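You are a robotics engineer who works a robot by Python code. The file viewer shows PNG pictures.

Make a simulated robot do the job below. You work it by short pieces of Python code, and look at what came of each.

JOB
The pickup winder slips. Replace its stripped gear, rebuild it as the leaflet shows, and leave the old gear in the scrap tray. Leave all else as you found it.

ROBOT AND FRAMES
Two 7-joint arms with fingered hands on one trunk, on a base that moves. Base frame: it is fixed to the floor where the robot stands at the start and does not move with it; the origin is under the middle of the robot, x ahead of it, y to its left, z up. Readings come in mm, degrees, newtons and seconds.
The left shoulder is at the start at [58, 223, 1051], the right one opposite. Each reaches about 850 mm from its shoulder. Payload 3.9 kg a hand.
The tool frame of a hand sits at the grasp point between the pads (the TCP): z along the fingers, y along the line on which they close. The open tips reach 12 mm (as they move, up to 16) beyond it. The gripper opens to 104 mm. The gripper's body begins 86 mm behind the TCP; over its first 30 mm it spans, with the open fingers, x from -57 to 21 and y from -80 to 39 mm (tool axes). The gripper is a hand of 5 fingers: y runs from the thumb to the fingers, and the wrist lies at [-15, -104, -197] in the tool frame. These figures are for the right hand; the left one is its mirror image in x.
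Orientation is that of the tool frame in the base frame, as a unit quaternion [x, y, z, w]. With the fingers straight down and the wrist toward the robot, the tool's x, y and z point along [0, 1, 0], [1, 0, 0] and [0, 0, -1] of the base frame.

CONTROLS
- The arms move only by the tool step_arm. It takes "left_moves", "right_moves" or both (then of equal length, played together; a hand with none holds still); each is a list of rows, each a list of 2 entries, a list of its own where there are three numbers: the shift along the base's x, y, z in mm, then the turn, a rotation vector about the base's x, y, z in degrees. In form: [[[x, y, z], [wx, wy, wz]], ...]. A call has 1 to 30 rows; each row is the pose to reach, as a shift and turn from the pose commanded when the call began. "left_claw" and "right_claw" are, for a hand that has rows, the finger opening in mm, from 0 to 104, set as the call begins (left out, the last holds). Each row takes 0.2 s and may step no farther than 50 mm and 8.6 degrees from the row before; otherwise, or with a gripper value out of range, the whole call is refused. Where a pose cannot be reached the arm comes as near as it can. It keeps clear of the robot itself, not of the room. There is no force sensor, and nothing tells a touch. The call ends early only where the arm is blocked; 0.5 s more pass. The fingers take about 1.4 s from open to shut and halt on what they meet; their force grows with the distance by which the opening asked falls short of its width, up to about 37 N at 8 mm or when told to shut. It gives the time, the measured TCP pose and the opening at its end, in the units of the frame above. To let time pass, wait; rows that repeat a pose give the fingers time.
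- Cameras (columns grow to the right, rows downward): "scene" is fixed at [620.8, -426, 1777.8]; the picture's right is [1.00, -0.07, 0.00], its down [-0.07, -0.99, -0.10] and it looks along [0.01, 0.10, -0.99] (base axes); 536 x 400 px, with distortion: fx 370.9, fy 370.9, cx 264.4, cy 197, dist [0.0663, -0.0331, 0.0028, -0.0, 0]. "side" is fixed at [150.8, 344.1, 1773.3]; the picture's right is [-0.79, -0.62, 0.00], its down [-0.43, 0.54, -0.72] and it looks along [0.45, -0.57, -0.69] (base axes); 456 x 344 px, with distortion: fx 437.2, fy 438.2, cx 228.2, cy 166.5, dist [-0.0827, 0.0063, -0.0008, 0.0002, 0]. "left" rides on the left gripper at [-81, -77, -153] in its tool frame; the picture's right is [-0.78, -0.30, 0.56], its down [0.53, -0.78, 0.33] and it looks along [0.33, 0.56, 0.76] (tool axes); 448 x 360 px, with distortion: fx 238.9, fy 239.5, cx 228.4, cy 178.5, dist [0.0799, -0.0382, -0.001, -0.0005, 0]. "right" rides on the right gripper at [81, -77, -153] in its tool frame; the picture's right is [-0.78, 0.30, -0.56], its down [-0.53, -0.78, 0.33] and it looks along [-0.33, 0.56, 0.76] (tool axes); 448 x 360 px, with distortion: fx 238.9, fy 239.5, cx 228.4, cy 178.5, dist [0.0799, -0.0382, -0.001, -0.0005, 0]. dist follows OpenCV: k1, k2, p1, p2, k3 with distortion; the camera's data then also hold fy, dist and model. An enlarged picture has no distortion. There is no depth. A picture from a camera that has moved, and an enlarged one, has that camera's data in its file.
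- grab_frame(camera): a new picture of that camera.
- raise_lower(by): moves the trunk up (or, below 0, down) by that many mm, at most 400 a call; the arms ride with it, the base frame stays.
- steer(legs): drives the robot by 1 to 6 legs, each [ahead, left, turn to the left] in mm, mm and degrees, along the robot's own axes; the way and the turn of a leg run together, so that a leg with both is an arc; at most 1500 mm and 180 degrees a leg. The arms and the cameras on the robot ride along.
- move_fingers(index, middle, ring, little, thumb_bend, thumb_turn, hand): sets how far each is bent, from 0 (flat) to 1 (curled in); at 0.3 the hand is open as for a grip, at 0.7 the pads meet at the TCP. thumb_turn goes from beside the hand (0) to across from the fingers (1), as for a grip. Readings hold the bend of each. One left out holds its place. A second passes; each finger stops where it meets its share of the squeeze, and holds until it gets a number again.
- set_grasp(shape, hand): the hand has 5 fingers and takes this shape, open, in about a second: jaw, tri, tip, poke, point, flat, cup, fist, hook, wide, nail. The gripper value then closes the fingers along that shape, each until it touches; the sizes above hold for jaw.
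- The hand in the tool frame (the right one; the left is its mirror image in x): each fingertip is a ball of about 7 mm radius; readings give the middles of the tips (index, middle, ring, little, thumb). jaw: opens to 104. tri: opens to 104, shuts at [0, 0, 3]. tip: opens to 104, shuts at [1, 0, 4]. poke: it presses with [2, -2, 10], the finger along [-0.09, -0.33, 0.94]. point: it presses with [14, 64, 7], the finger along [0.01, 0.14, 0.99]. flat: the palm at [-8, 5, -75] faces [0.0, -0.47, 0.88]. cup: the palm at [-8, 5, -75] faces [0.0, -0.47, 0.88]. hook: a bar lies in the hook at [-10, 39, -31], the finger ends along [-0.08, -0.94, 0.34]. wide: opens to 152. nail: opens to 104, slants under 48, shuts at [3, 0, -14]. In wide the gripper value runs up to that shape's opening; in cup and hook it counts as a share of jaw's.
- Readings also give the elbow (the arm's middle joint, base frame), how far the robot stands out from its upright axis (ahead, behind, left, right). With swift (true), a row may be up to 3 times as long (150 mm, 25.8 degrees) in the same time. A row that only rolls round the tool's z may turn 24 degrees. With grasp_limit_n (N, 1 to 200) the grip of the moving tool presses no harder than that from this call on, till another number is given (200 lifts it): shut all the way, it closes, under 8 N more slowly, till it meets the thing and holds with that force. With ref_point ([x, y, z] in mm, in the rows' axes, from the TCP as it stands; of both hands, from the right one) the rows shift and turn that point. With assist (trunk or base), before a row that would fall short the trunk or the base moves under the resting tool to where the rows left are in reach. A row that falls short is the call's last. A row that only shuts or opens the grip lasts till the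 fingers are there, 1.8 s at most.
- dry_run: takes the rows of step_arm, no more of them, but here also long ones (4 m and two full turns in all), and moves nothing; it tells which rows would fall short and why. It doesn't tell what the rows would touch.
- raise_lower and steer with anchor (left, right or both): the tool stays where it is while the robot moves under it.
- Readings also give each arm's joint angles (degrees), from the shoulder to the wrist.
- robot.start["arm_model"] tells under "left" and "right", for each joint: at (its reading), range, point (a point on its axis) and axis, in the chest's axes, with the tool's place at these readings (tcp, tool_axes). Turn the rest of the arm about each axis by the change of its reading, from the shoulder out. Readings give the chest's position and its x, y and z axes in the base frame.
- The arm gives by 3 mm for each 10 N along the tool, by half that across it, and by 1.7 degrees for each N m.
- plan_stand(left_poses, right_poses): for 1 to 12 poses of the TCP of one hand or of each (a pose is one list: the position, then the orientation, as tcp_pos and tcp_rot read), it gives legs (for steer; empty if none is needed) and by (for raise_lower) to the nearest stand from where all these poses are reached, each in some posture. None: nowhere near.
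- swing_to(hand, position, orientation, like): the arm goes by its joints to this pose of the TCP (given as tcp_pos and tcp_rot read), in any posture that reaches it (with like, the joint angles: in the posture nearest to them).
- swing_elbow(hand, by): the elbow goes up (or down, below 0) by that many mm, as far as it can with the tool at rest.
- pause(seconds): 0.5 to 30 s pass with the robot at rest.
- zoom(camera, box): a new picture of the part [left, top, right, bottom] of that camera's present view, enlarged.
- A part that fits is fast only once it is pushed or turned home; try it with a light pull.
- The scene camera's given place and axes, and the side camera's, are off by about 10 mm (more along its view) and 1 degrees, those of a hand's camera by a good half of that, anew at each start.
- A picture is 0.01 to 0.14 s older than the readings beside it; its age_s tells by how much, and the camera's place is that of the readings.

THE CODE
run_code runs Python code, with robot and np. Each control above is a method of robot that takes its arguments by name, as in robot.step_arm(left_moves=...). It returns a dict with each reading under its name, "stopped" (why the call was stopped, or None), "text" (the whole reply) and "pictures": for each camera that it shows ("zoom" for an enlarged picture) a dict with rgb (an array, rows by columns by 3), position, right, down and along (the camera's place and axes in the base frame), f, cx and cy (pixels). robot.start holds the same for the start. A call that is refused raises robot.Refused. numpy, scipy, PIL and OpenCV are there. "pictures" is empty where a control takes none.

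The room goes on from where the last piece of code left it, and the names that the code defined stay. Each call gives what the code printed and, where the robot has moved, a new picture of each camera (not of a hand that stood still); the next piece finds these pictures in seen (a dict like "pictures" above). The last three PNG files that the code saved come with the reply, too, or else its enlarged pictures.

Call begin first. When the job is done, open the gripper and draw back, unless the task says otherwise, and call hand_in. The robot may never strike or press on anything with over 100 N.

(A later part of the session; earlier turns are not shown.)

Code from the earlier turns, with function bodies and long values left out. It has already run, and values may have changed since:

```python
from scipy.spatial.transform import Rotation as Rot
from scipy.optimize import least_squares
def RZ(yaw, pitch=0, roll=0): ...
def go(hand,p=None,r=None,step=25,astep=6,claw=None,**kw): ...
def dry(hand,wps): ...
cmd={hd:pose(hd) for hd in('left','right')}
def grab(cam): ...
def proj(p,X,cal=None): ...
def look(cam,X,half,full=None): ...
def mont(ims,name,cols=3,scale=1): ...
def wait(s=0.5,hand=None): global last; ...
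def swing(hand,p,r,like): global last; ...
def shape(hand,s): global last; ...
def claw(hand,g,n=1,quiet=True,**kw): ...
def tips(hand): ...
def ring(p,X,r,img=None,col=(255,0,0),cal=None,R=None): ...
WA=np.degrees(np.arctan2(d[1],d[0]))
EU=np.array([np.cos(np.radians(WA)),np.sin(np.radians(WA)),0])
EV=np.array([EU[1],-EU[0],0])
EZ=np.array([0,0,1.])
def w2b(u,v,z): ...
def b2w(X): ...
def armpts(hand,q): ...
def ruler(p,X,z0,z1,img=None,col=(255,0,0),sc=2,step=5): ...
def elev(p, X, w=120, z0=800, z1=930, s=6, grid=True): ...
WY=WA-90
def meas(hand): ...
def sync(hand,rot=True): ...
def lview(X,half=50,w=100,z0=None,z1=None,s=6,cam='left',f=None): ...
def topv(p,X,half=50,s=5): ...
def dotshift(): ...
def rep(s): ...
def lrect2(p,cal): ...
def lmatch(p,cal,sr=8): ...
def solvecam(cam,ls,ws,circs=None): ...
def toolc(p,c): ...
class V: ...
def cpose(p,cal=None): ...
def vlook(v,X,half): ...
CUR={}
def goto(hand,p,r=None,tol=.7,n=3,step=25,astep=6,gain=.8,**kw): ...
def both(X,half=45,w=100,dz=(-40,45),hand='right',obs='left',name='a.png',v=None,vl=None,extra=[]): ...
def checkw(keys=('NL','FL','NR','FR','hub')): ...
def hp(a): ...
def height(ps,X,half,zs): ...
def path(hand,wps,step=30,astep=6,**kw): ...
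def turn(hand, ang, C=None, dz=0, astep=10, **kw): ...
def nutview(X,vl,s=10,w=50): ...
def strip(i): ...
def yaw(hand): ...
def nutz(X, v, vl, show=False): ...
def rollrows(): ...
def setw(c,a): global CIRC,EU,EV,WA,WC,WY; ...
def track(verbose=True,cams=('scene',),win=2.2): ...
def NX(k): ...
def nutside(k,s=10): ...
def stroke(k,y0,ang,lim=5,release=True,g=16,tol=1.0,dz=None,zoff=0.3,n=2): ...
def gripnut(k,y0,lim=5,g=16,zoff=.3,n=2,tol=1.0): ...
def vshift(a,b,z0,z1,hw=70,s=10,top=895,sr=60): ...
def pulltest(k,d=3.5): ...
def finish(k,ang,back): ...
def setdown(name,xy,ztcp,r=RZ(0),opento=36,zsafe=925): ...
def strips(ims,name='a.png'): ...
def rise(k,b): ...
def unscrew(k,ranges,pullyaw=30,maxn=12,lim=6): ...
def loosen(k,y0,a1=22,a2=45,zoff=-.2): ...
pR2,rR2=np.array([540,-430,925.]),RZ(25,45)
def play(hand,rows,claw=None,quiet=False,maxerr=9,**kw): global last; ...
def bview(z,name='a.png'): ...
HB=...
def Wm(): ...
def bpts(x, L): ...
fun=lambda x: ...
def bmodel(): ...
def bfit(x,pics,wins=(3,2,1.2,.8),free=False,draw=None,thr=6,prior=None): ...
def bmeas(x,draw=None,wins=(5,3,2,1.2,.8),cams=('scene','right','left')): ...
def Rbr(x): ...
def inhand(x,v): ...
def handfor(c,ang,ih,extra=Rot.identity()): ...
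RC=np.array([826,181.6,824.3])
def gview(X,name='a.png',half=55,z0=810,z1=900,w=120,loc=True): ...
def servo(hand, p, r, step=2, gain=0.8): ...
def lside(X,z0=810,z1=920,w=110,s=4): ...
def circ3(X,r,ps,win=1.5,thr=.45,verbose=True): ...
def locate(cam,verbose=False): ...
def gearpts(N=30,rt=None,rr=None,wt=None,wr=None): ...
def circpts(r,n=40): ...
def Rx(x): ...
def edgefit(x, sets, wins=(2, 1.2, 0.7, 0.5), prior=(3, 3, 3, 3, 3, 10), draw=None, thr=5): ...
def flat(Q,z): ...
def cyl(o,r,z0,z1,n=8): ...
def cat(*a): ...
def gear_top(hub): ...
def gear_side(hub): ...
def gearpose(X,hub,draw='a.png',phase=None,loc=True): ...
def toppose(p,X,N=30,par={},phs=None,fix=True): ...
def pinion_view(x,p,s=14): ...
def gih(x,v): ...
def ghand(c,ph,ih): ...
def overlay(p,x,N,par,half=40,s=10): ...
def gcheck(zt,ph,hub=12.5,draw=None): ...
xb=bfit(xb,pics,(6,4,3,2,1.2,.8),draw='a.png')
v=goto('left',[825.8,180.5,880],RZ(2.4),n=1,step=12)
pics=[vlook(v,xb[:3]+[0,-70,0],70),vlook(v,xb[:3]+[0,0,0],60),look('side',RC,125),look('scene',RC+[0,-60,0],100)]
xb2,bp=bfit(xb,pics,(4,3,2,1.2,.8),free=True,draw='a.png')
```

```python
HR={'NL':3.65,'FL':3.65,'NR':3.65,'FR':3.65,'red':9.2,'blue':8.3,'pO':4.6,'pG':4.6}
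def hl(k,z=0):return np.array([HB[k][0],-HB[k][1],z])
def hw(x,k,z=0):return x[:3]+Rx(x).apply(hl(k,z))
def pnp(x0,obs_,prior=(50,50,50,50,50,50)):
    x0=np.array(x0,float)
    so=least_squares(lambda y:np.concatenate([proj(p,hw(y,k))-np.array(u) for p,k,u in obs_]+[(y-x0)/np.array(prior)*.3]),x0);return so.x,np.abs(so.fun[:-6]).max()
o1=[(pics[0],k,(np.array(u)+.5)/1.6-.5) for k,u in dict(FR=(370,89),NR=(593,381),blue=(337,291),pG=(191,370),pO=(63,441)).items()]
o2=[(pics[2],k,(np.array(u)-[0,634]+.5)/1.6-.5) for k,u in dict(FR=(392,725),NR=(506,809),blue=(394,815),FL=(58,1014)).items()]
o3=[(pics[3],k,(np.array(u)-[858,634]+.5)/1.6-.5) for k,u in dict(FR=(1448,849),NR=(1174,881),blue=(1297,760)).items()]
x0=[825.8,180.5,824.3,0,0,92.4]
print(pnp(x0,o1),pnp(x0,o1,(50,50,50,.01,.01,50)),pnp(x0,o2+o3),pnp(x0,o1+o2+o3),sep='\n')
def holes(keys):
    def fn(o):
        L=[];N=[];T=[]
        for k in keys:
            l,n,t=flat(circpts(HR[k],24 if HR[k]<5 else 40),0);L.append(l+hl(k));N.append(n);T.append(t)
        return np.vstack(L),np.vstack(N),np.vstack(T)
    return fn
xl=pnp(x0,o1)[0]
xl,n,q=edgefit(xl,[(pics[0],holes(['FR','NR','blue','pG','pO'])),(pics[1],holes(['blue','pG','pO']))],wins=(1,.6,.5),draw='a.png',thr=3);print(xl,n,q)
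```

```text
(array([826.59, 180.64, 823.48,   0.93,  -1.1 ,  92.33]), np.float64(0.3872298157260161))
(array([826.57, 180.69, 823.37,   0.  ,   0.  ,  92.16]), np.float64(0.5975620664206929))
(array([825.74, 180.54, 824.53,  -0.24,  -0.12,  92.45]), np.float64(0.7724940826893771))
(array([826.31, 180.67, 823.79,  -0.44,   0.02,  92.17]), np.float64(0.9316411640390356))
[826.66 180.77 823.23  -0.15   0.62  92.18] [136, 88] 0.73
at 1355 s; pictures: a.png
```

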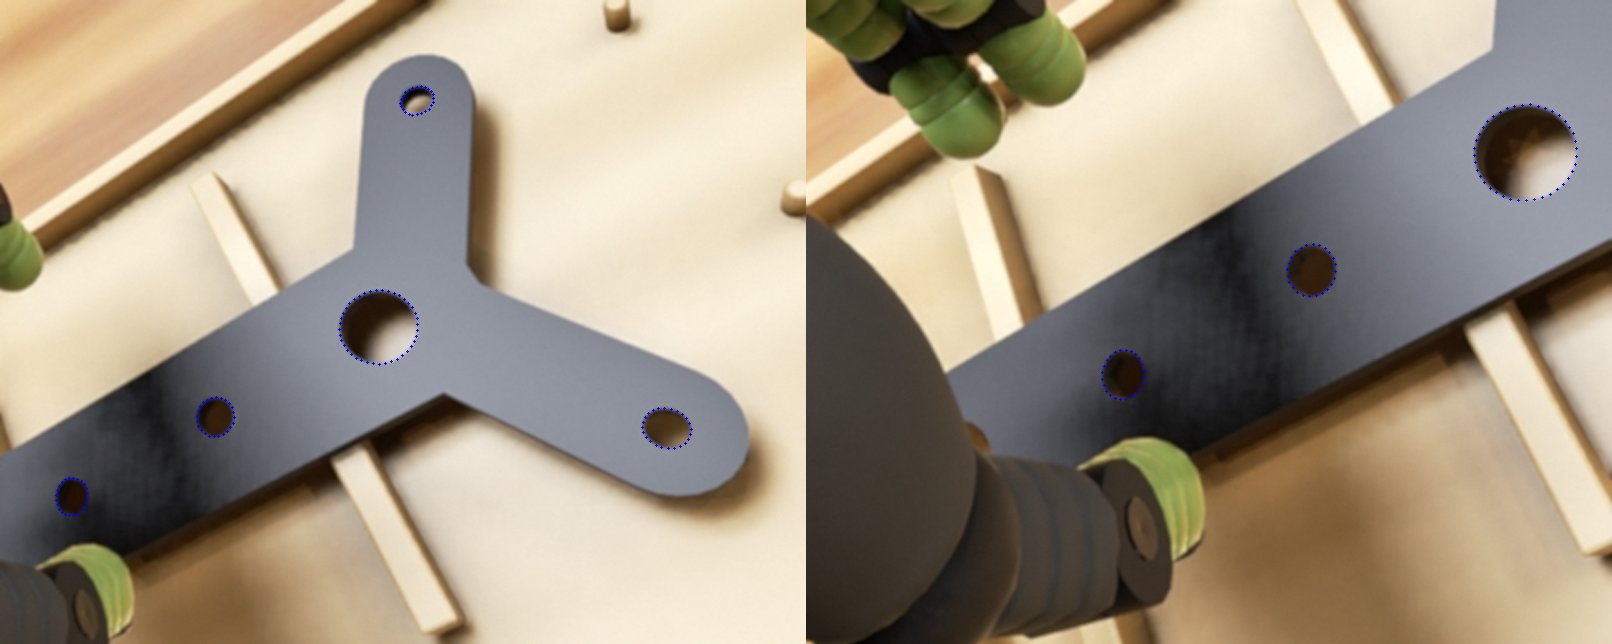

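```python
v=goto('left',[826.5,180.7,840],RZ(2.2),n=1,step=10)
v=goto('left',[826.5,180.7,824.0],RZ(2.2),n=2,step=4)
def lfit(x,v,draw=None,wins=(2,1.2,.7,.5),extra=[]):
    p1=vlook(v,hw(x,'blue')*.6+.2*(hw(x,'NR')+hw(x,'FR')),62);p2=vlook(v,x[:3]-10*(hw(x,'red')-x[:3])/63.5,45)
    return edgefit(x,[(p1,holes(['FR','NR','blue'])),(p2,holes(['pG','pO']))]+extra,wins=wins,draw=draw,thr=3)
xl2,n,q=lfit(xl,v,'a.png');print(xl2,n,q,gih(xl2,v)[0],np.degrees((Rx(xl2)*Rot.from_euler('z',-90,degrees=True)*RZ(0)*v.r.inv()).as_rotvec()))
print(tips('left'))
```

```text
left at [825.7  181.05 841.32] e [-0.8   0.35  1.32] er [-0.03 -0.05  0.18] it 1 (0, 0, 0.0) J [ 58  31 -57  72  36 -63  39]
left at [827.38 181.01 824.21] e [0.88 0.31 0.21] er [-0.   -0.01 -0.23] it 2 (0, 0, 0.0) J [ 57  30 -57  70  36 -60  38]
[827.49 181.85 823.17  -0.3    0.43  92.27] [88, 42] 0.65 [0.84 0.14 1.04] [-0.3   0.44  0.3 ]
[[ -8.7  33.9   4. ]
 [  9.3  33.8   3.7]
 [ 24.9  -6.9 -55. ]
 [ 35.8  -8.9 -62.2]
 [  0.4 -34.6   2.8]]
at 1362 s; pictures: scene, left, side, a.png
```

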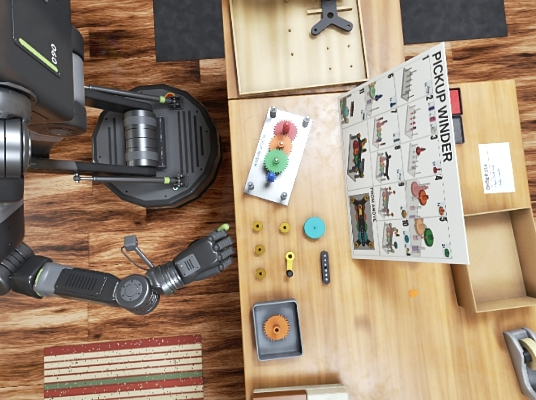

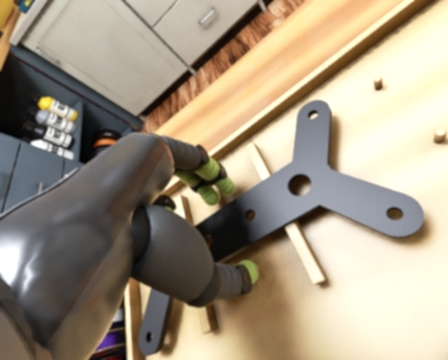

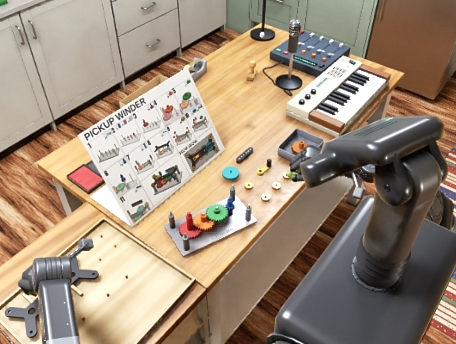

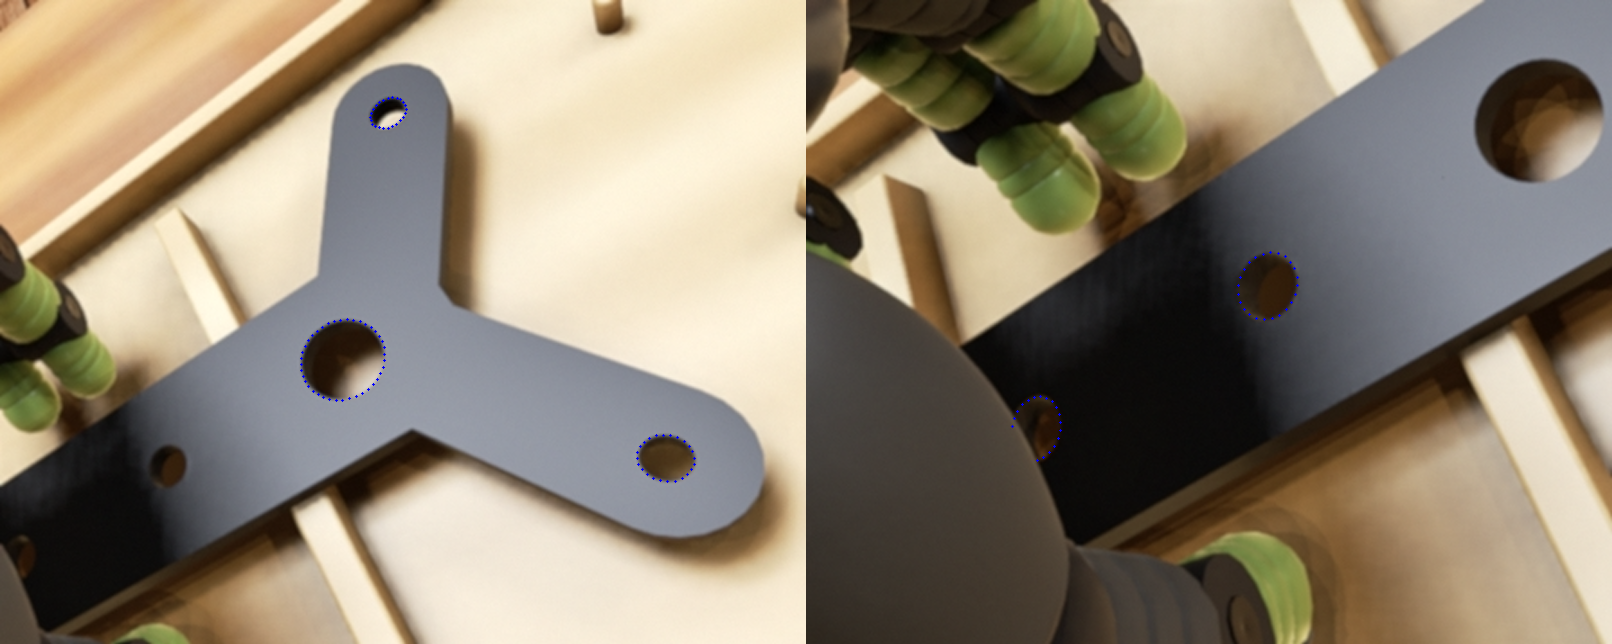

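```python
go('left',cmd['left'][0]+[0,.3,-.7],quiet=True)
claw('left',44,2,grasp_limit_n=7);claw('left',30,5,grasp_limit_n=7);claw('left',26,3,grasp_limit_n=9);print(tips('left')[[0,1,4]].tolist())
v=locate('left');xl3,n,q=lfit(xl2,v);print(xl3,n,q,gih(xl3,v)[0])
go('left',cmd['left'][0]+[0,0,25],step=4);wait(.5)
v2=CUR['left']=locate('left');ihb=gih(xl3,v)
def pred(v,ih):
    R=v.r*ih[1];ex=R.apply([1,0,0]);an=np.degrees(np.arctan2(ex[1],ex[0]));t=np.degrees((R*Rot.from_euler('z',-an,degrees=True)).as_rotvec());return np.r_[v.p+v.r.apply(ih[0]),t[:2],an+t[2]]
x0=pred(v2,ihb);xl4,n,q=lfit(x0,v2,'a.png');print(x0,xl4,n,q,gih(xl4,v2)[0],tips('left')[[0,1,4]].tolist())
```

```text
[[-8.5, 25.1, 2.7], [8.4, 25.0, 3.7], [-0.3, -23.7, 3.4]]
[827.8  182.1  822.65  -0.7    0.83  91.73] [88, 39] 0.67 [ 1.45  0.49 -0.11]
left t 1368.2 pos [825.8 180.1 848.3] err [-0.7 -0.9  0. ] rerr [-0.08 -0.08 -0.26] gap 34.8 J [ 58  31 -56  72  37 -64  38]
[826.74 182.42 847.35  -0.49   0.84  91.63] [826.77 182.29 847.1   -0.89   0.34  91.72] [88, 39] 0.75 [1.32 0.52 0.14] [[-8.5, 25.1, 2.7], [8.4, 25.0, 3.7], [-0.3, -23.7, 3.4]]
at 1369 s; pictures: scene, left, side, a.png
```

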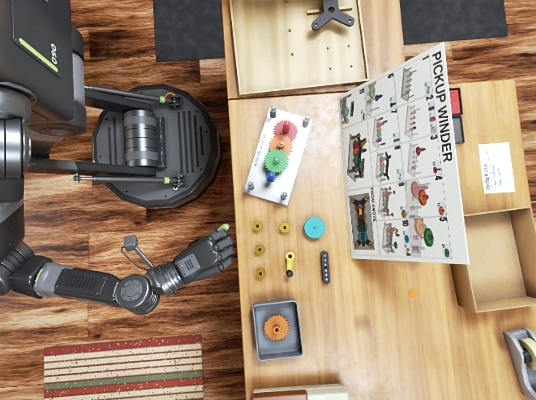

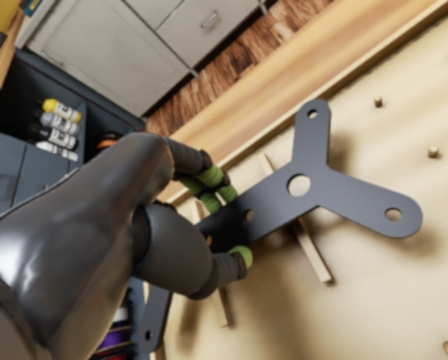

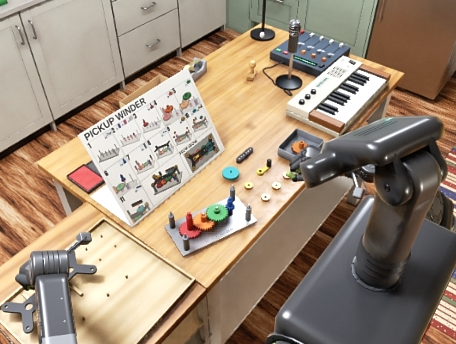

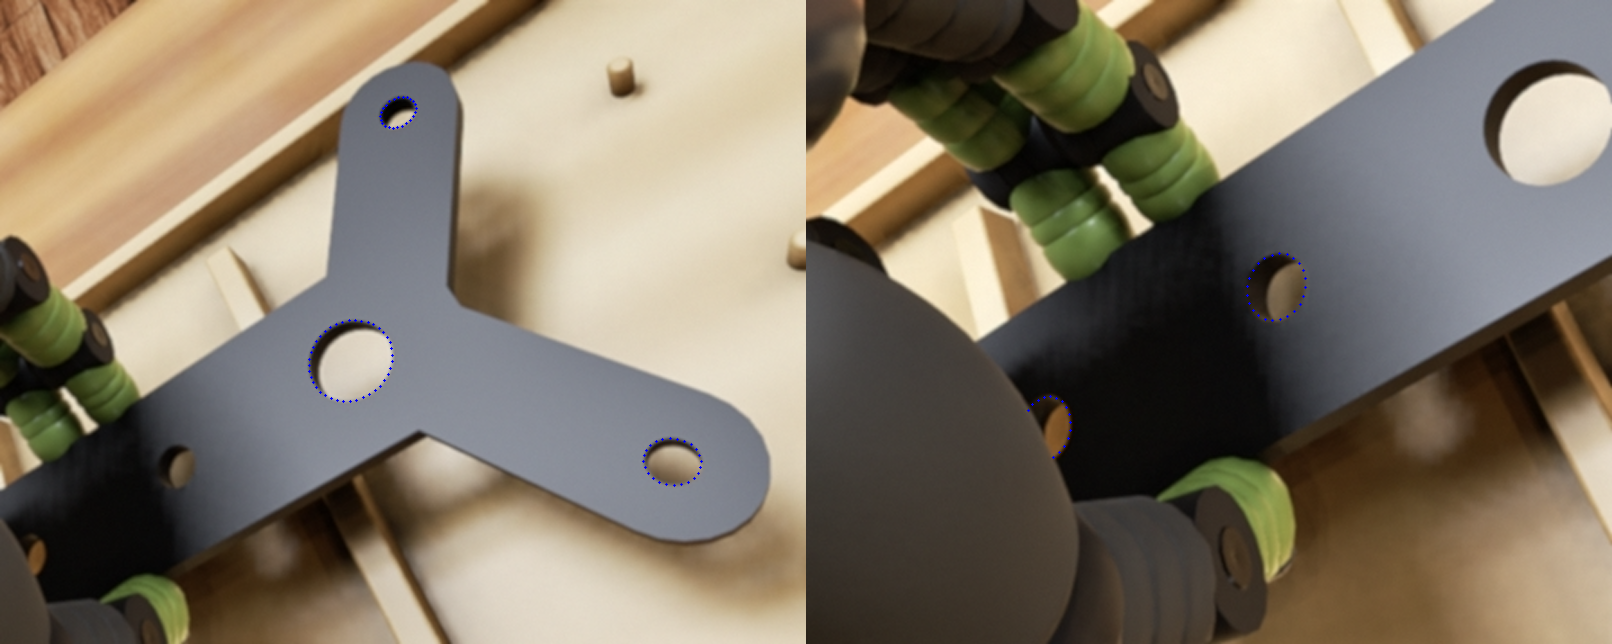

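```python
IB=gih(xl4,v2);track()
wp=[ghand([826,181,935],92,IB),ghand([740,-20,965],82,IB),ghand(w2b(0,0,965)+[25,80,0],WA,IB),ghand(w2b(0,0,960),WA,IB),ghand(w2b(0,0,912),WA,IB)]
t=dry('left',wp+[ghand(w2b(0,0,866),WA,IB)]);print(t.split('\n')[0])
if t.startswith('every'):
    path('left',wp[:4],step=18,astep=3)
    v=goto('left',*wp[4],step=8,n=2)
    vr=CUR['right']=locate('right',True)
    x0=pred(v,IB);x5,n,q=lfit(x0,v,'a.png');print(b2w(x0[:3]),x0[3:],b2w(x5[:3]),x5[3:],n,q)
    b=vlook(vr,w2b(0,0,890),100);sc=look('scene',w2b(0,0,900),125);sd=look('side',w2b(0,0,900),125)
    def drawb(p,x):
        im=p['rgb'].copy()
        for k in HR:im=ring(p,hw(x,k),HR[k],im,R=Rx(x))
        return im
    mont([drawb(b,x5),drawb(sc,x5),drawb(sd,x5)],'b.png',2,1.8)
```

```text
winder [-0.56 -0.07] -0.43 ['sNR', 'sFR', 'sNL', 'sFL'] res 0.08
every row is in reach
left t 1376.2 pos [ 664.1 -240.5  961.4] err [-0.67 -1.02  1.28] rerr [ 0.06  0.06 -0.23] gap 34.8 J [ 82 -10 -83  76  44 -80  64]
left at [ 664.19 -240.15  911.68] e [-0.58 -0.67 -0.44] er [-0.25 -0.16  0.3 ] it 2 (92, 0, 0.08) J [ 79  -9 -89  75  42 -74  69]
right located [ 541.74 -431.2   926.33] vs pic [-0.53 -0.45  0.3 ] (113, 1, 0.08)
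[ -0.83  -0.31 911.56] [-0.25 -0.16 69.23] [ -0.67  -0.53 911.65] [ 0.2  -0.35 69.44] [88, 35] 0.76
at 1380 s; pictures: scene, left, side, a.png, b.png
```

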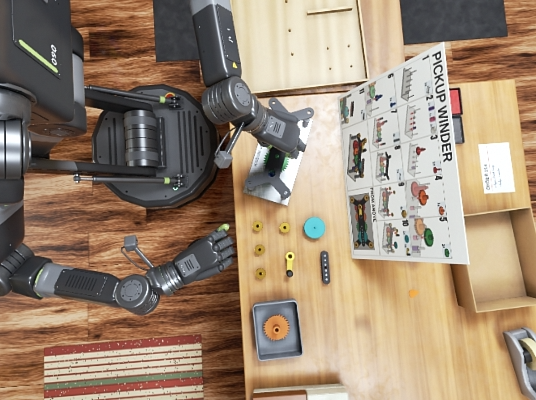

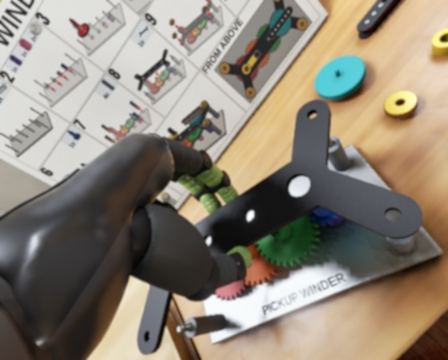

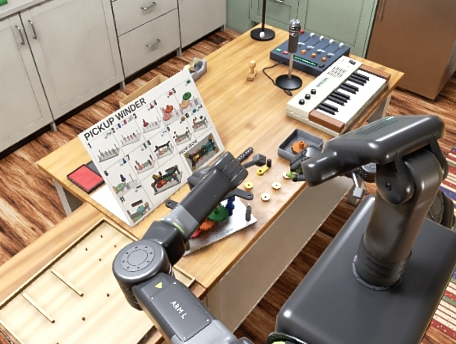

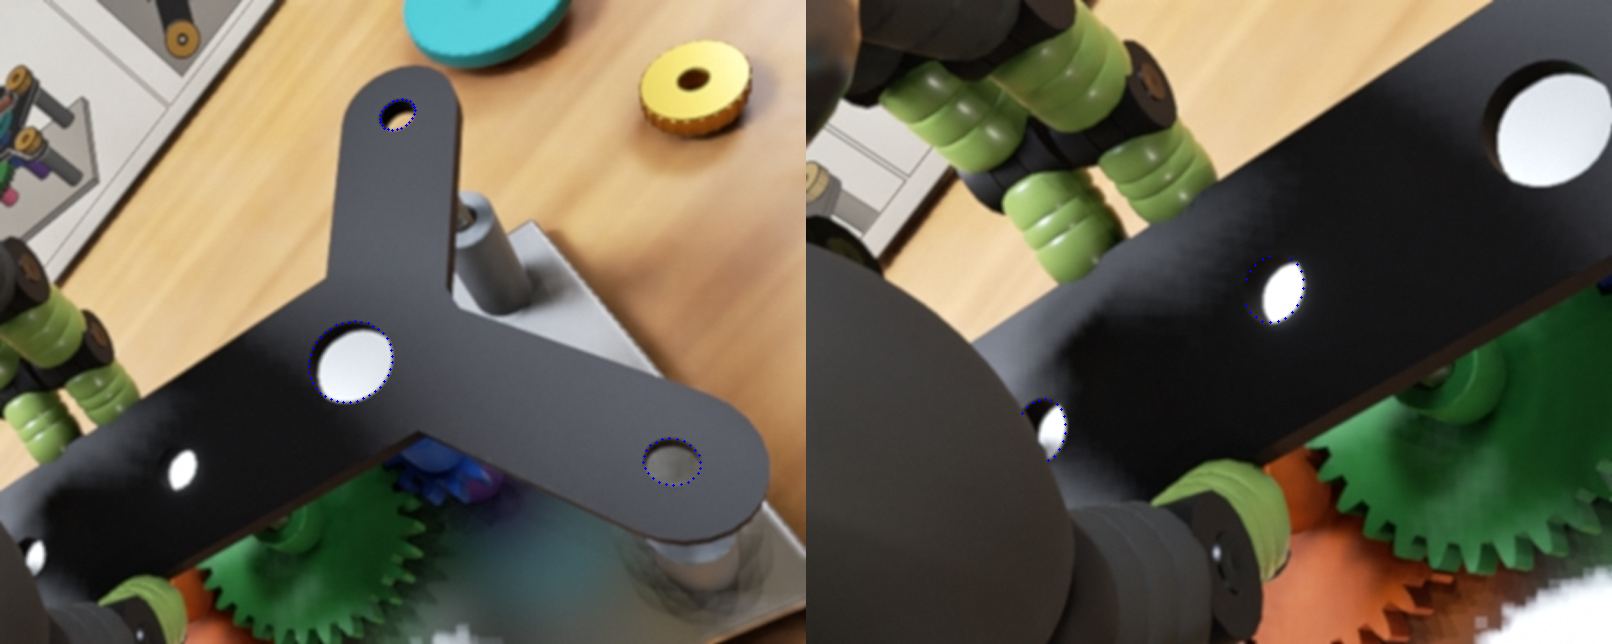

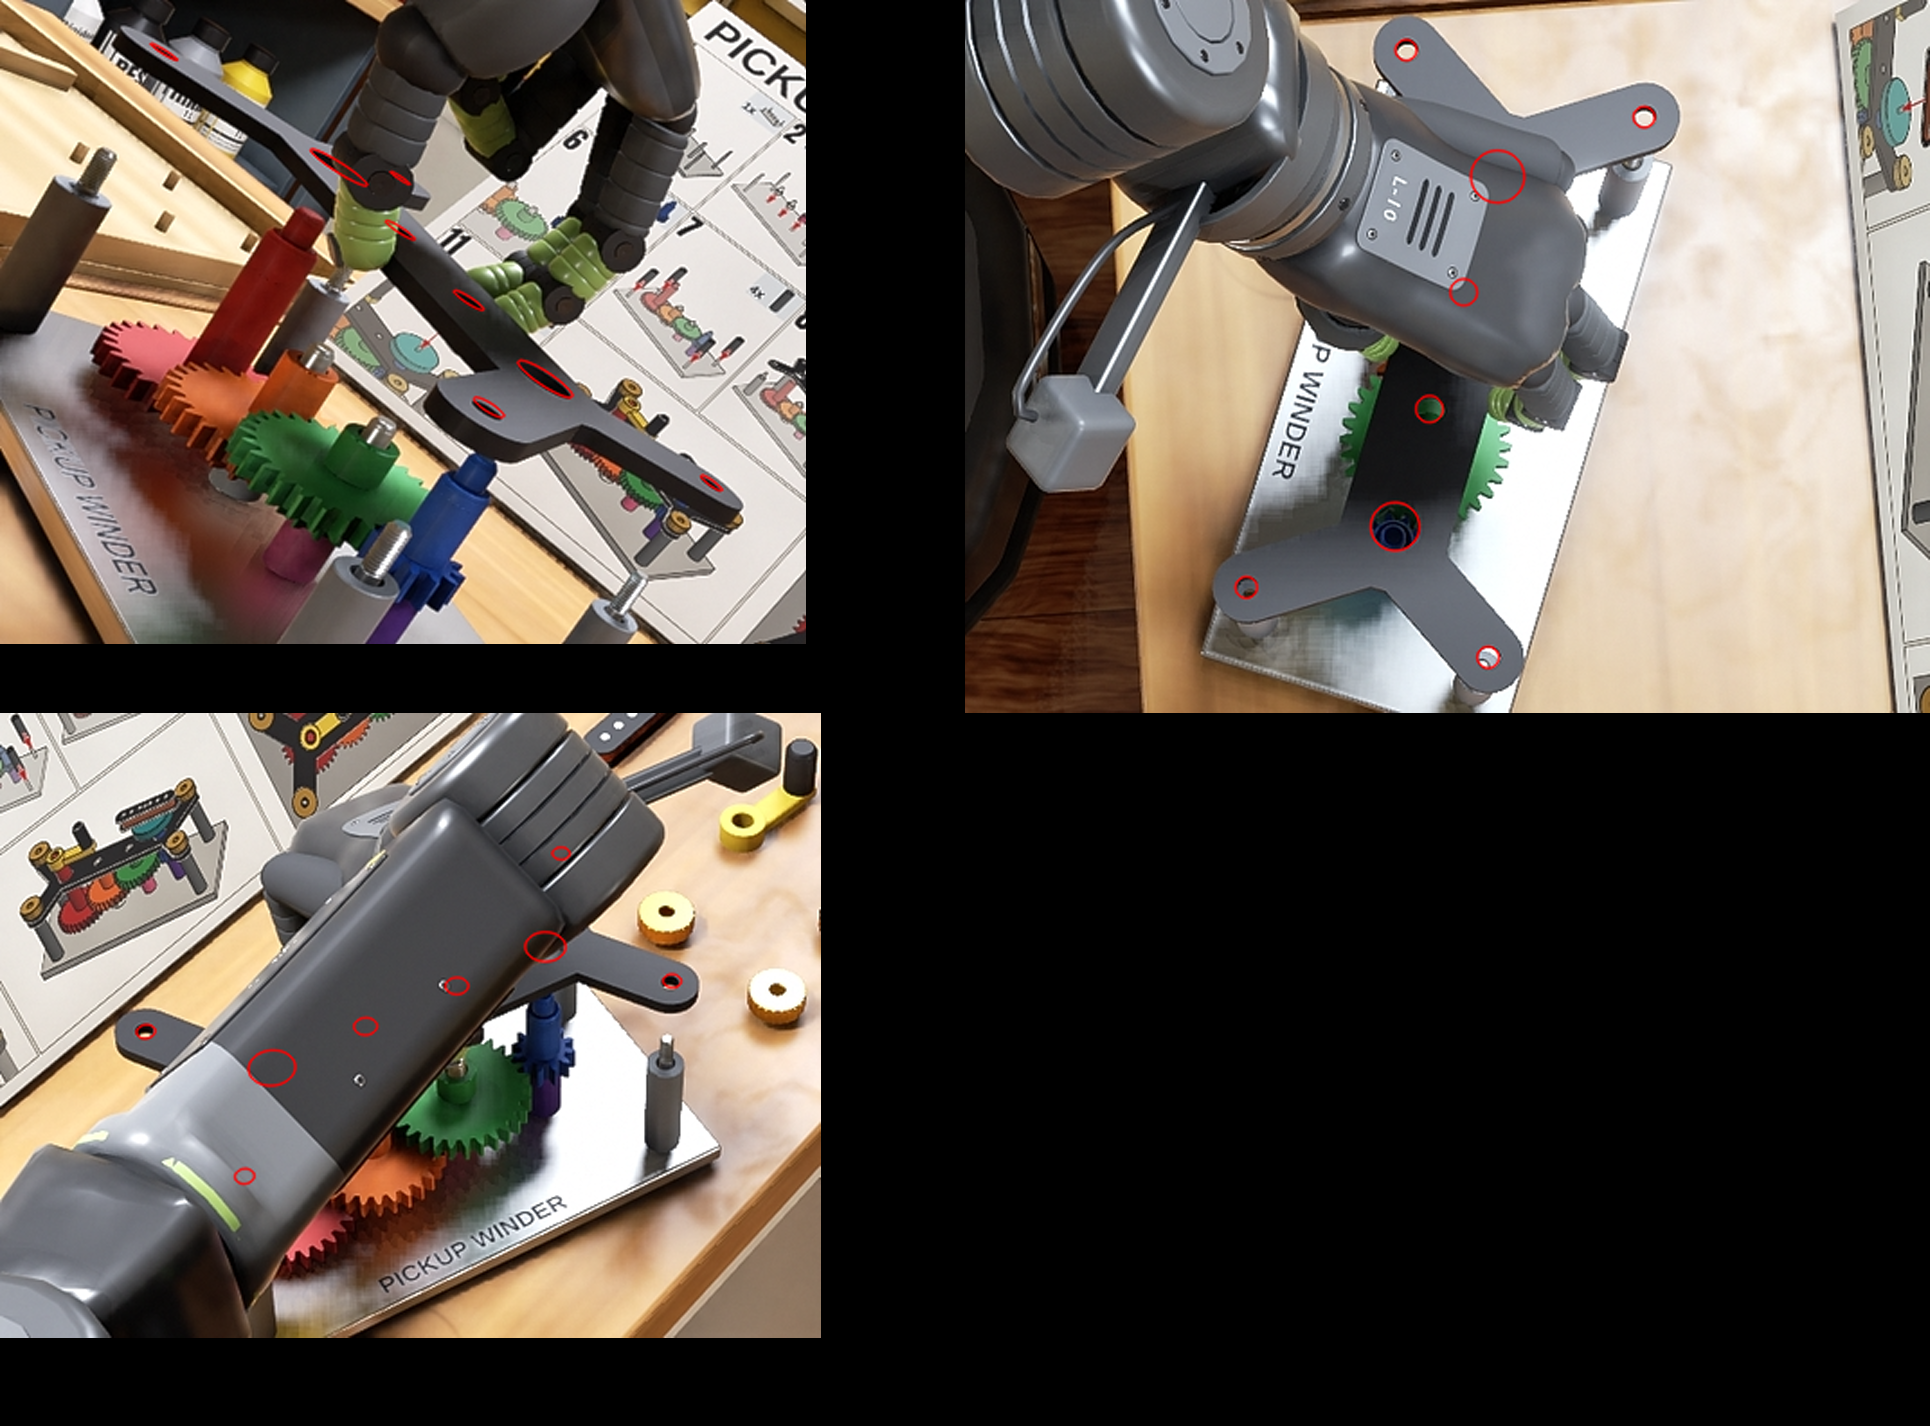

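```python
def bm(draw=None,x0=None,wins=(1.6,1,.6,.5)):
    v=CUR['left'];vr=CUR['right'];x0=pred(v,IB) if x0 is None else x0;f=grab('scene')
    ex=[(look('scene',hw(x0,'blue'),60,f),holes(['NR','FR','blue'])),(look('scene',hw(x0,'red'),60,f),holes(['NL','FL'])),(vlook(vr,x0[:3],100),holes(['NL','NR','FR','blue']))]
    x,n,q=lfit(x0,v,draw,wins,ex);i=gih(x,v)
    print('bridge',b2w(x[:3]),'tilt(u,v)',np.round([x[3]*EU[0]+x[4]*EU[1],x[3]*EV[0]+x[4]*EV[1]],2),'yaw',round(x[5]-WA,2),n,q,'slip',i[0]-IB[0],np.degrees((i[1]*IB[1].inv()).as_rotvec()))
    print('    stud errs',{k:(b2w(hw(x,k,-6))-[*HB[k],0]).round(1).tolist() for k in('NL','FL','NR','FR')});return x
def bstep(x,z,gain=.8,step=2):
    d=w2b(0,0,z)-x[:3];d[:2]*=gain;er=np.array([-x[3],-x[4],WA-x[5]])*gain;er[np.abs(er)<.12]=0;er=np.clip(er,-1.5,1.5)
    go('left',cmd['left'][0]+d,Rot.from_rotvec(np.radians(er))*cmd['left'][1],step=step,quiet=True);wait(.5);CUR['left']=locate('left')
x=bm();IB=gih(x,CUR['left'])
for z in(902,895,890,890):
    bstep(x,z,step=3);x=bm('a.png')
```

```text
bridge [ -0.48  -0.2  911.31] tilt(u,v) [-0.54  0.55] yaw 0.48 [88, 35, 88, 48, 112] 0.75 slip [0.35 0.11 0.26] [-0.31  0.72 -0.18]
    stud errs {'NL': [-0.8, -1.0, 905.8], 'FL': [-0.1, -1.0, 906.6], 'NR': [-0.8, 0.7, 904.0], 'FR': [-0.1, 0.7, 904.8]}
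bridge [ -1.26  -0.03 903.72] tilt(u,v) [-0.65  0.71] yaw 1.08 [88, 36, 88, 48, 112] 0.7 slip [-0.52 -0.09  0.09] [-0.57  0.25 -1.15]
    stud errs {'NL': [-2.0, -1.8, 898.4], 'FL': [-0.4, -1.8, 899.4], 'NR': [-2.0, 1.9, 896.0], 'FR': [-0.4, 1.9, 897.0]}
bridge [  1.23   0.49 893.87] tilt(u,v) [-0.18 -0.04] yaw -0.53 [88, 36, 88, 48, 112] 0.75 slip [-0.33  0.04  0.13] [-0.37  0.25 -0.61]
    stud errs {'NL': [1.6, 1.4, 887.7], 'FL': [0.8, 1.4, 887.9], 'NR': [1.6, -0.4, 887.8], 'FR': [0.8, -0.4, 888.1]}
bridge [ -0.06  -0.16 890.28] tilt(u,v) [-0.14  0.01] yaw -0.05 [88, 37, 88, 48, 112] 0.72 slip [-0.24 -0.07 -0.15] [-0.33  0.23 -0.55]
    stud errs {'NL': [-0.0, -0.1, 884.2], 'FL': [-0.1, -0.1, 884.4], 'NR': [-0.0, -0.2, 884.2], 'FR': [-0.1, -0.2, 884.4]}
bridge [  0.15   0.79 889.29] tilt(u,v) [-0.14  0.02] yaw -0.03 [88, 37, 88, 48, 112] 0.73 slip [-0.15 -0.08 -0.15] [-0.33  0.23 -0.56]
    stud errs {'NL': [0.2, 0.9, 883.2], 'FL': [0.1, 0.9, 883.4], 'NR': [0.2, 0.8, 883.2], 'FR': [0.1, 0.8, 883.4]}
at 1385 s; pictures: scene, left, side
```

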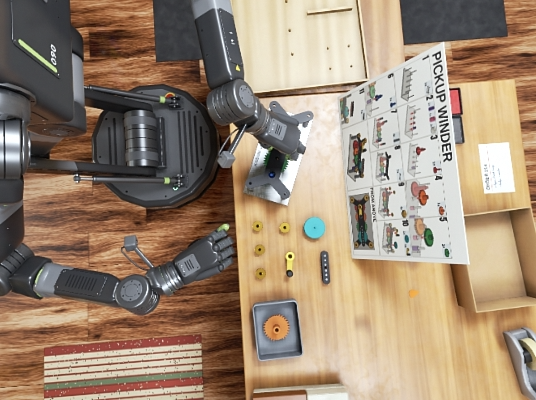

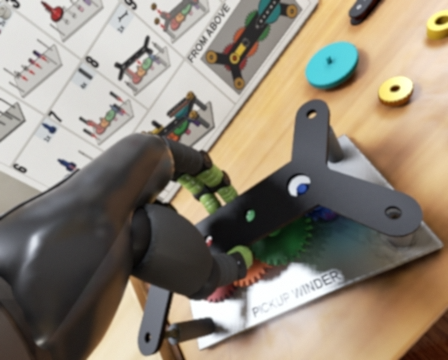

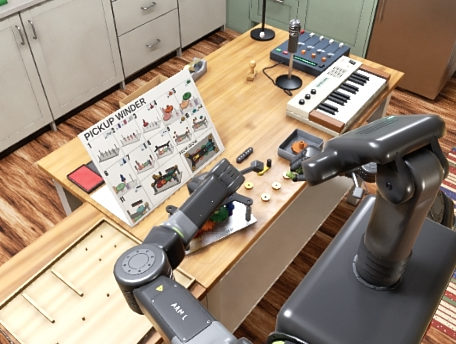

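```python
IB=gih(x,CUR['left'])
for z in(887,885,883.5):
    bstep(x,z,gain=.6,step=1.5);x=bm('a.png')
    if np.hypot(x[3],x[4])>1.2:break
b=vlook(CUR['right'],w2b(0,0,875),100);mont([elev(b,w2b(-20,0,0),220,830,920,7)],'b.png')
```

```text
bridge [ -0.27  -0.21 887.03] tilt(u,v) [-0.12  0.02] yaw -0.03 [88, 36, 88, 48, 112] 0.72 slip [-0.08 -0.04 -0.09] [ 0.03  0.   -0.02]
    stud errs {'NL': [-0.2, -0.1, 881.0], 'FL': [-0.3, -0.1, 881.2], 'NR': [-0.2, -0.2, 880.9], 'FR': [-0.3, -0.2, 881.1]}
bridge [ -0.02  -0.39 886.15] tilt(u,v) [0.14 0.04] yaw -1.49 [88, 36, 88, 48, 112] 0.69 slip [ 0.24 -0.17 -0.21] [0.3  0.01 1.49]
    stud errs {'NL': [1.1, 2.1, 880.3], 'FL': [-1.2, 2.1, 880.1], 'NR': [1.1, -2.9, 880.2], 'FR': [-1.1, -3.0, 880.0]}
bridge [ -0.68  -0.25 883.08] tilt(u,v) [0.53 0.4 ] yaw -0.04 [88, 37, 88, 48, 112] 0.66 slip [-0.3   0.04 -0.22] [0.39 0.37 0.79]
    stud errs {'NL': [-0.6, -0.2, 878.2], 'FL': [-0.7, -0.2, 877.4], 'NR': [-0.6, -0.4, 876.8], 'FR': [-0.7, -0.4, 876.0]}
at 1389 s; pictures: scene, left, side, b.png
```

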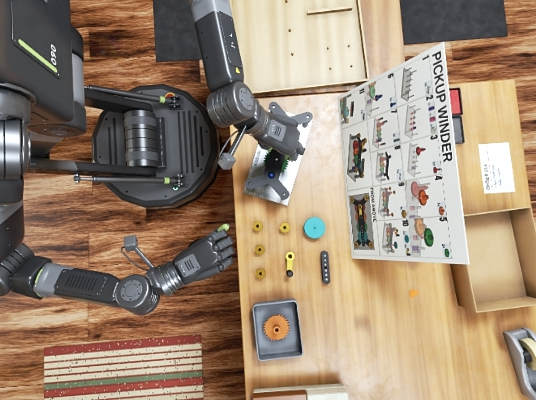

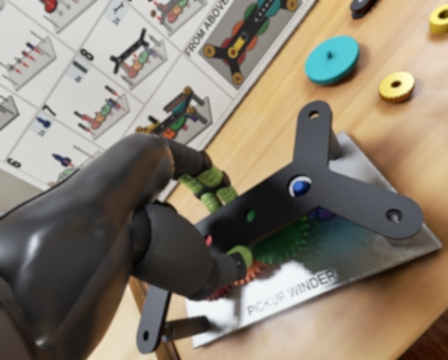

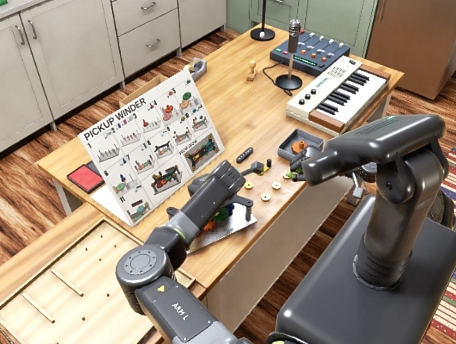

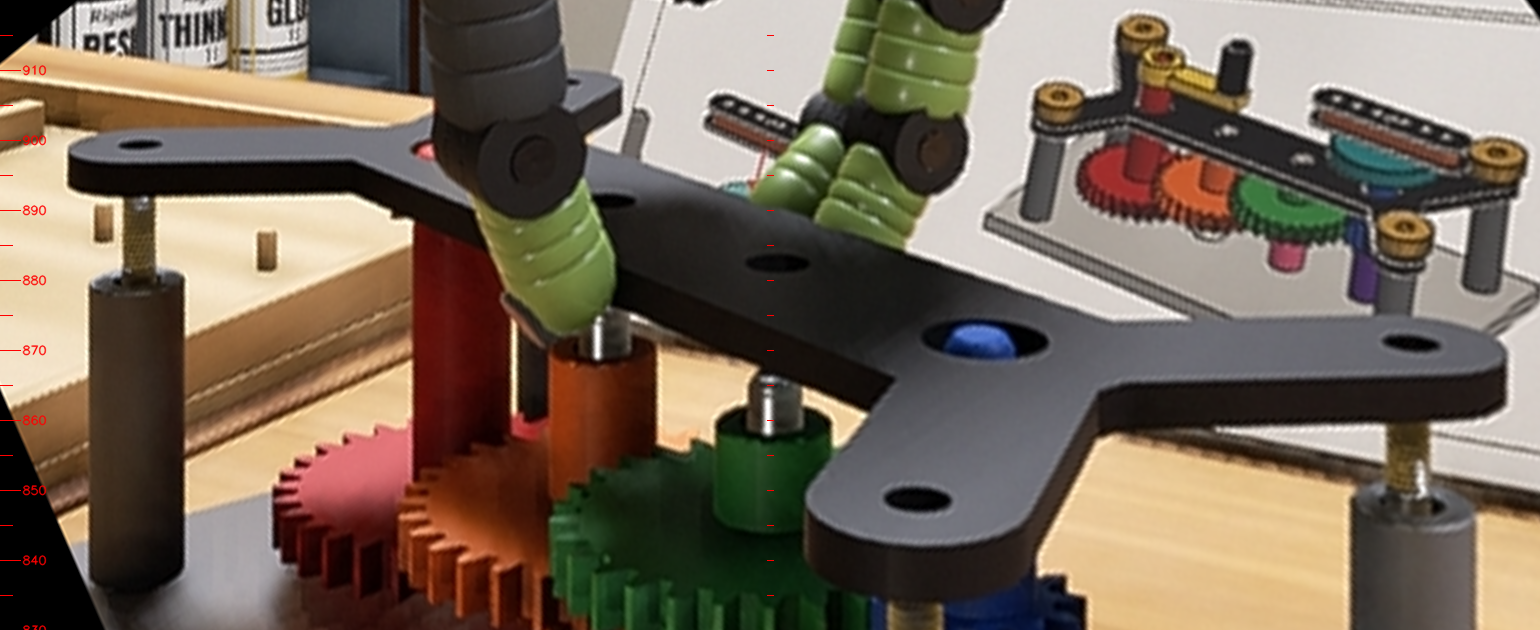

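```python
def bstep2(x,z,gain=.5,step=1.5):
    # steer by where the unloaded bridge would be, so that side loads are relieved
    xp=pred(CUR['left'],IB);d=w2b(0,0,z)-x[:3];d[:2]=gain*(w2b(0,0,z)-(xp[:3]+x[:3])/2)[:2]
    go('left',cmd['left'][0]+d,step=step,quiet=True);wait(.5);CUR['left']=locate('left')
for z in(881,879,876.5):
    bstep2(x,z);xp=pred(CUR['left'],IB);x=bm('a.png',np.r_[xp[:3],x[3:]]);print('    free',b2w(xp[:3]),xp[5]-WA)
    if np.hypot(x[3],x[4])>1.5:break
b=vlook(CUR['right'],w2b(0,0,875),100);mont([elev(b,w2b(-20,0,0),220,830,920,7)],'b.png')
```

```text
bridge [ -0.64  -0.91 880.75] tilt(u,v) [0.55 0.61] yaw 0.05 [88, 37, 88, 48, 112] 0.72 slip [-0.29  0.14 -0.04] [0.42 0.59 0.7 ]
    stud errs {'NL': [-0.6, -1.0, 876.2], 'FL': [-0.5, -1.1, 875.4], 'NR': [-0.6, -0.9, 874.1], 'FR': [-0.5, -0.9, 873.3]}
    free [ -0.35  -1.05 880.7 ] 0.753156317223457
bridge [  0.23  -0.66 879.54] tilt(u,v) [-0.03  1.54] yaw 0.6 [88, 36, 87, 48, 112] 0.62 slip [-0.34  0.05  0.09] [-0.18  1.49  0.13]
    stud errs {'NL': [-0.1, -1.7, 876.1], 'FL': [0.8, -1.7, 876.2], 'NR': [-0.0, 0.4, 870.9], 'FR': [0.9, 0.4, 871.0]}
    free [  0.57  -0.71 879.63] 0.7343879978700443
at 1392 s; pictures: scene, left, side, b.png
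```

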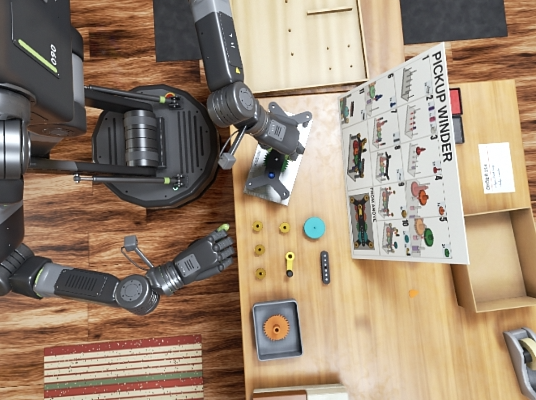

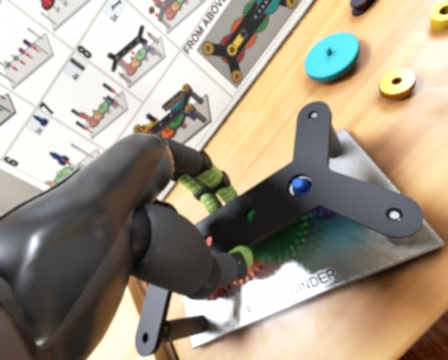

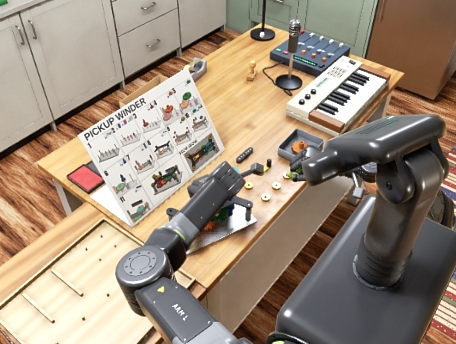

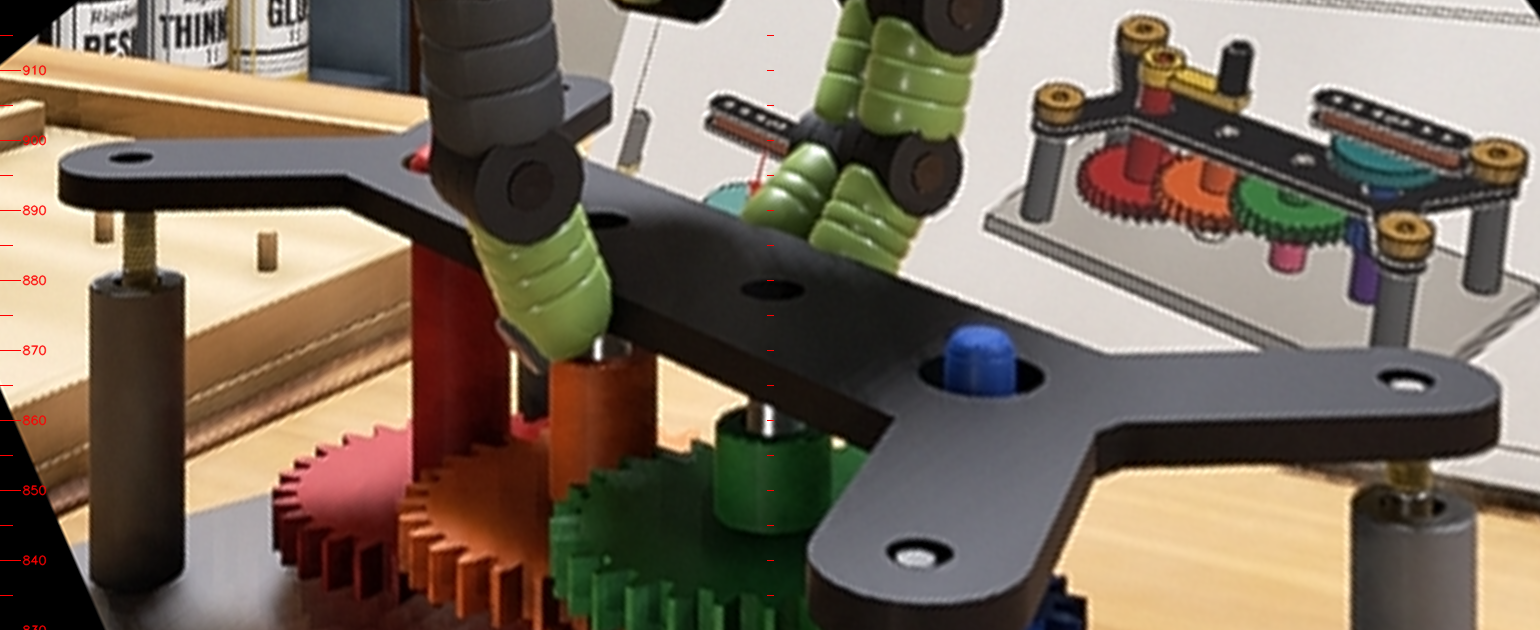

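```python
go('left',cmd['left'][0]+0.6*EV-0.3*EU+[0,0,.3],Rot.from_euler('z',-.8,degrees=True)*cmd['left'][1],quiet=True);wait(.5);CUR['left']=locate('left')
xp=pred(CUR['left'],IB);x=bm('a.png',np.r_[xp[:3],x[3]*.7,x[4]*.7,xp[5]]);print('    free',b2w(xp[:3]),xp[5]-WA)
b=vlook(CUR['right'],w2b(0,0,875),100);mont([elev(b,w2b(-20,0,0),220,830,920,7)],'b.png')
```

```text
bridge [  0.31  -0.55 879.59] tilt(u,v) [-0.26  1.46] yaw 0.54 [88, 36, 88, 48, 112] 0.63 slip [-0.35 -0.11 -0.3 ] [-0.2   1.81 -0.32]
    stud errs {'NL': [0.0, -1.4, 875.9], 'FL': [0.8, -1.4, 876.3], 'NR': [0.1, 0.4, 870.9], 'FR': [0.9, 0.4, 871.3]}
    free [  0.67  -0.44 879.29] 0.22017769711055735
at 1393 s; pictures: scene, side, b.png
```

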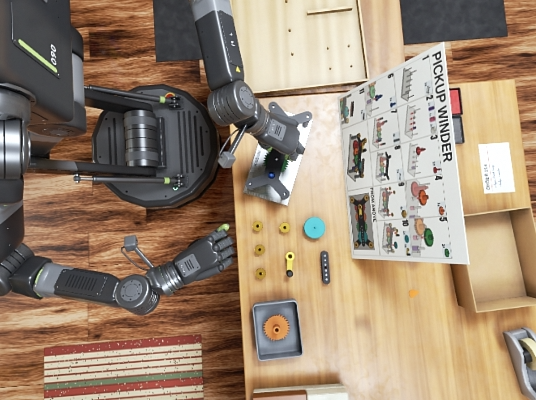

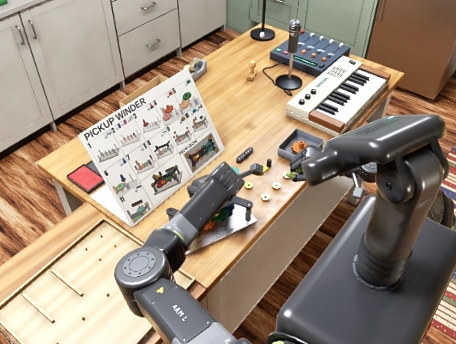

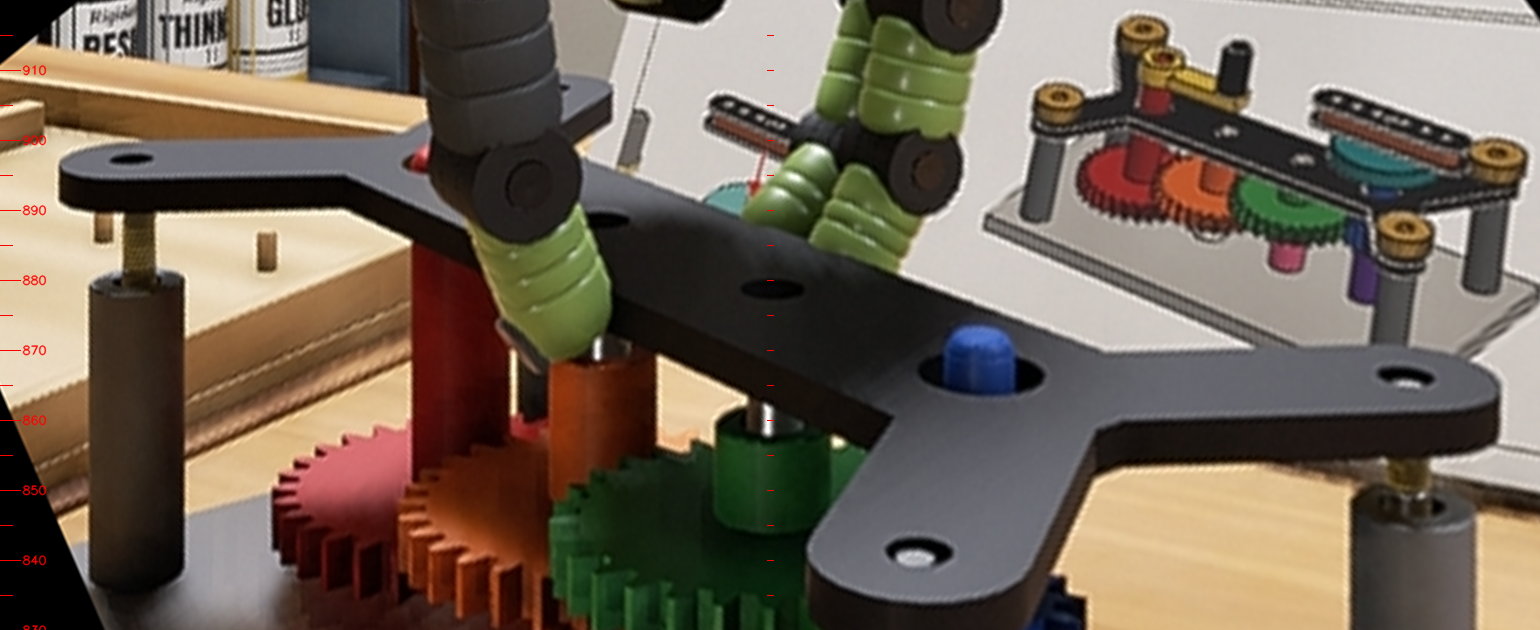

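```python
def bnudge(du=0,dv=0,dz=0,dyaw=0,dp=0):
    global x,xp
    go('left',cmd['left'][0]+dv*EV+du*EU+[0,0,dz],Rot.from_rotvec(np.radians(dp*EV+dyaw*EZ))*cmd['left'][1],step=1.5,quiet=True);wait(.5);CUR['left']=locate('left')
    xp=pred(CUR['left'],IB);x=bm('a.png',np.r_[xp[:3],x[3]*.7,x[4]*.7,(xp[5]+x[5])/2],wins=(2.5,1.6,1,.6,.5));print('    free',b2w(xp[:3]),xp[5]-WA)
def bside():
    b=vlook(CUR['right'],w2b(0,0,875),100);mont([elev(b,w2b(-20,0,0),220,830,920,7)],'b.png')
bnudge(du=-.3,dv=.7,dz=1.3,dyaw=-.4);bside()
```

```text
bridge [  0.17   0.95 879.  ] tilt(u,v) [ 2.33 -0.69] yaw -0.14 [80, 38, 88, 48, 107] 0.43 slip [0.32 0.17 1.58] [ 2.3  -0.4  -0.11]
    stud errs {'NL': [0.2, 1.0, 873.6], 'FL': [-0.0, 0.9, 870.1], 'NR': [0.2, 0.5, 875.9], 'FR': [-0.0, 0.5, 872.4]}
    free [ -0.14   0.78 880.58] -0.24171080911517606
at 1394 s; pictures: scene, side, b.png
```

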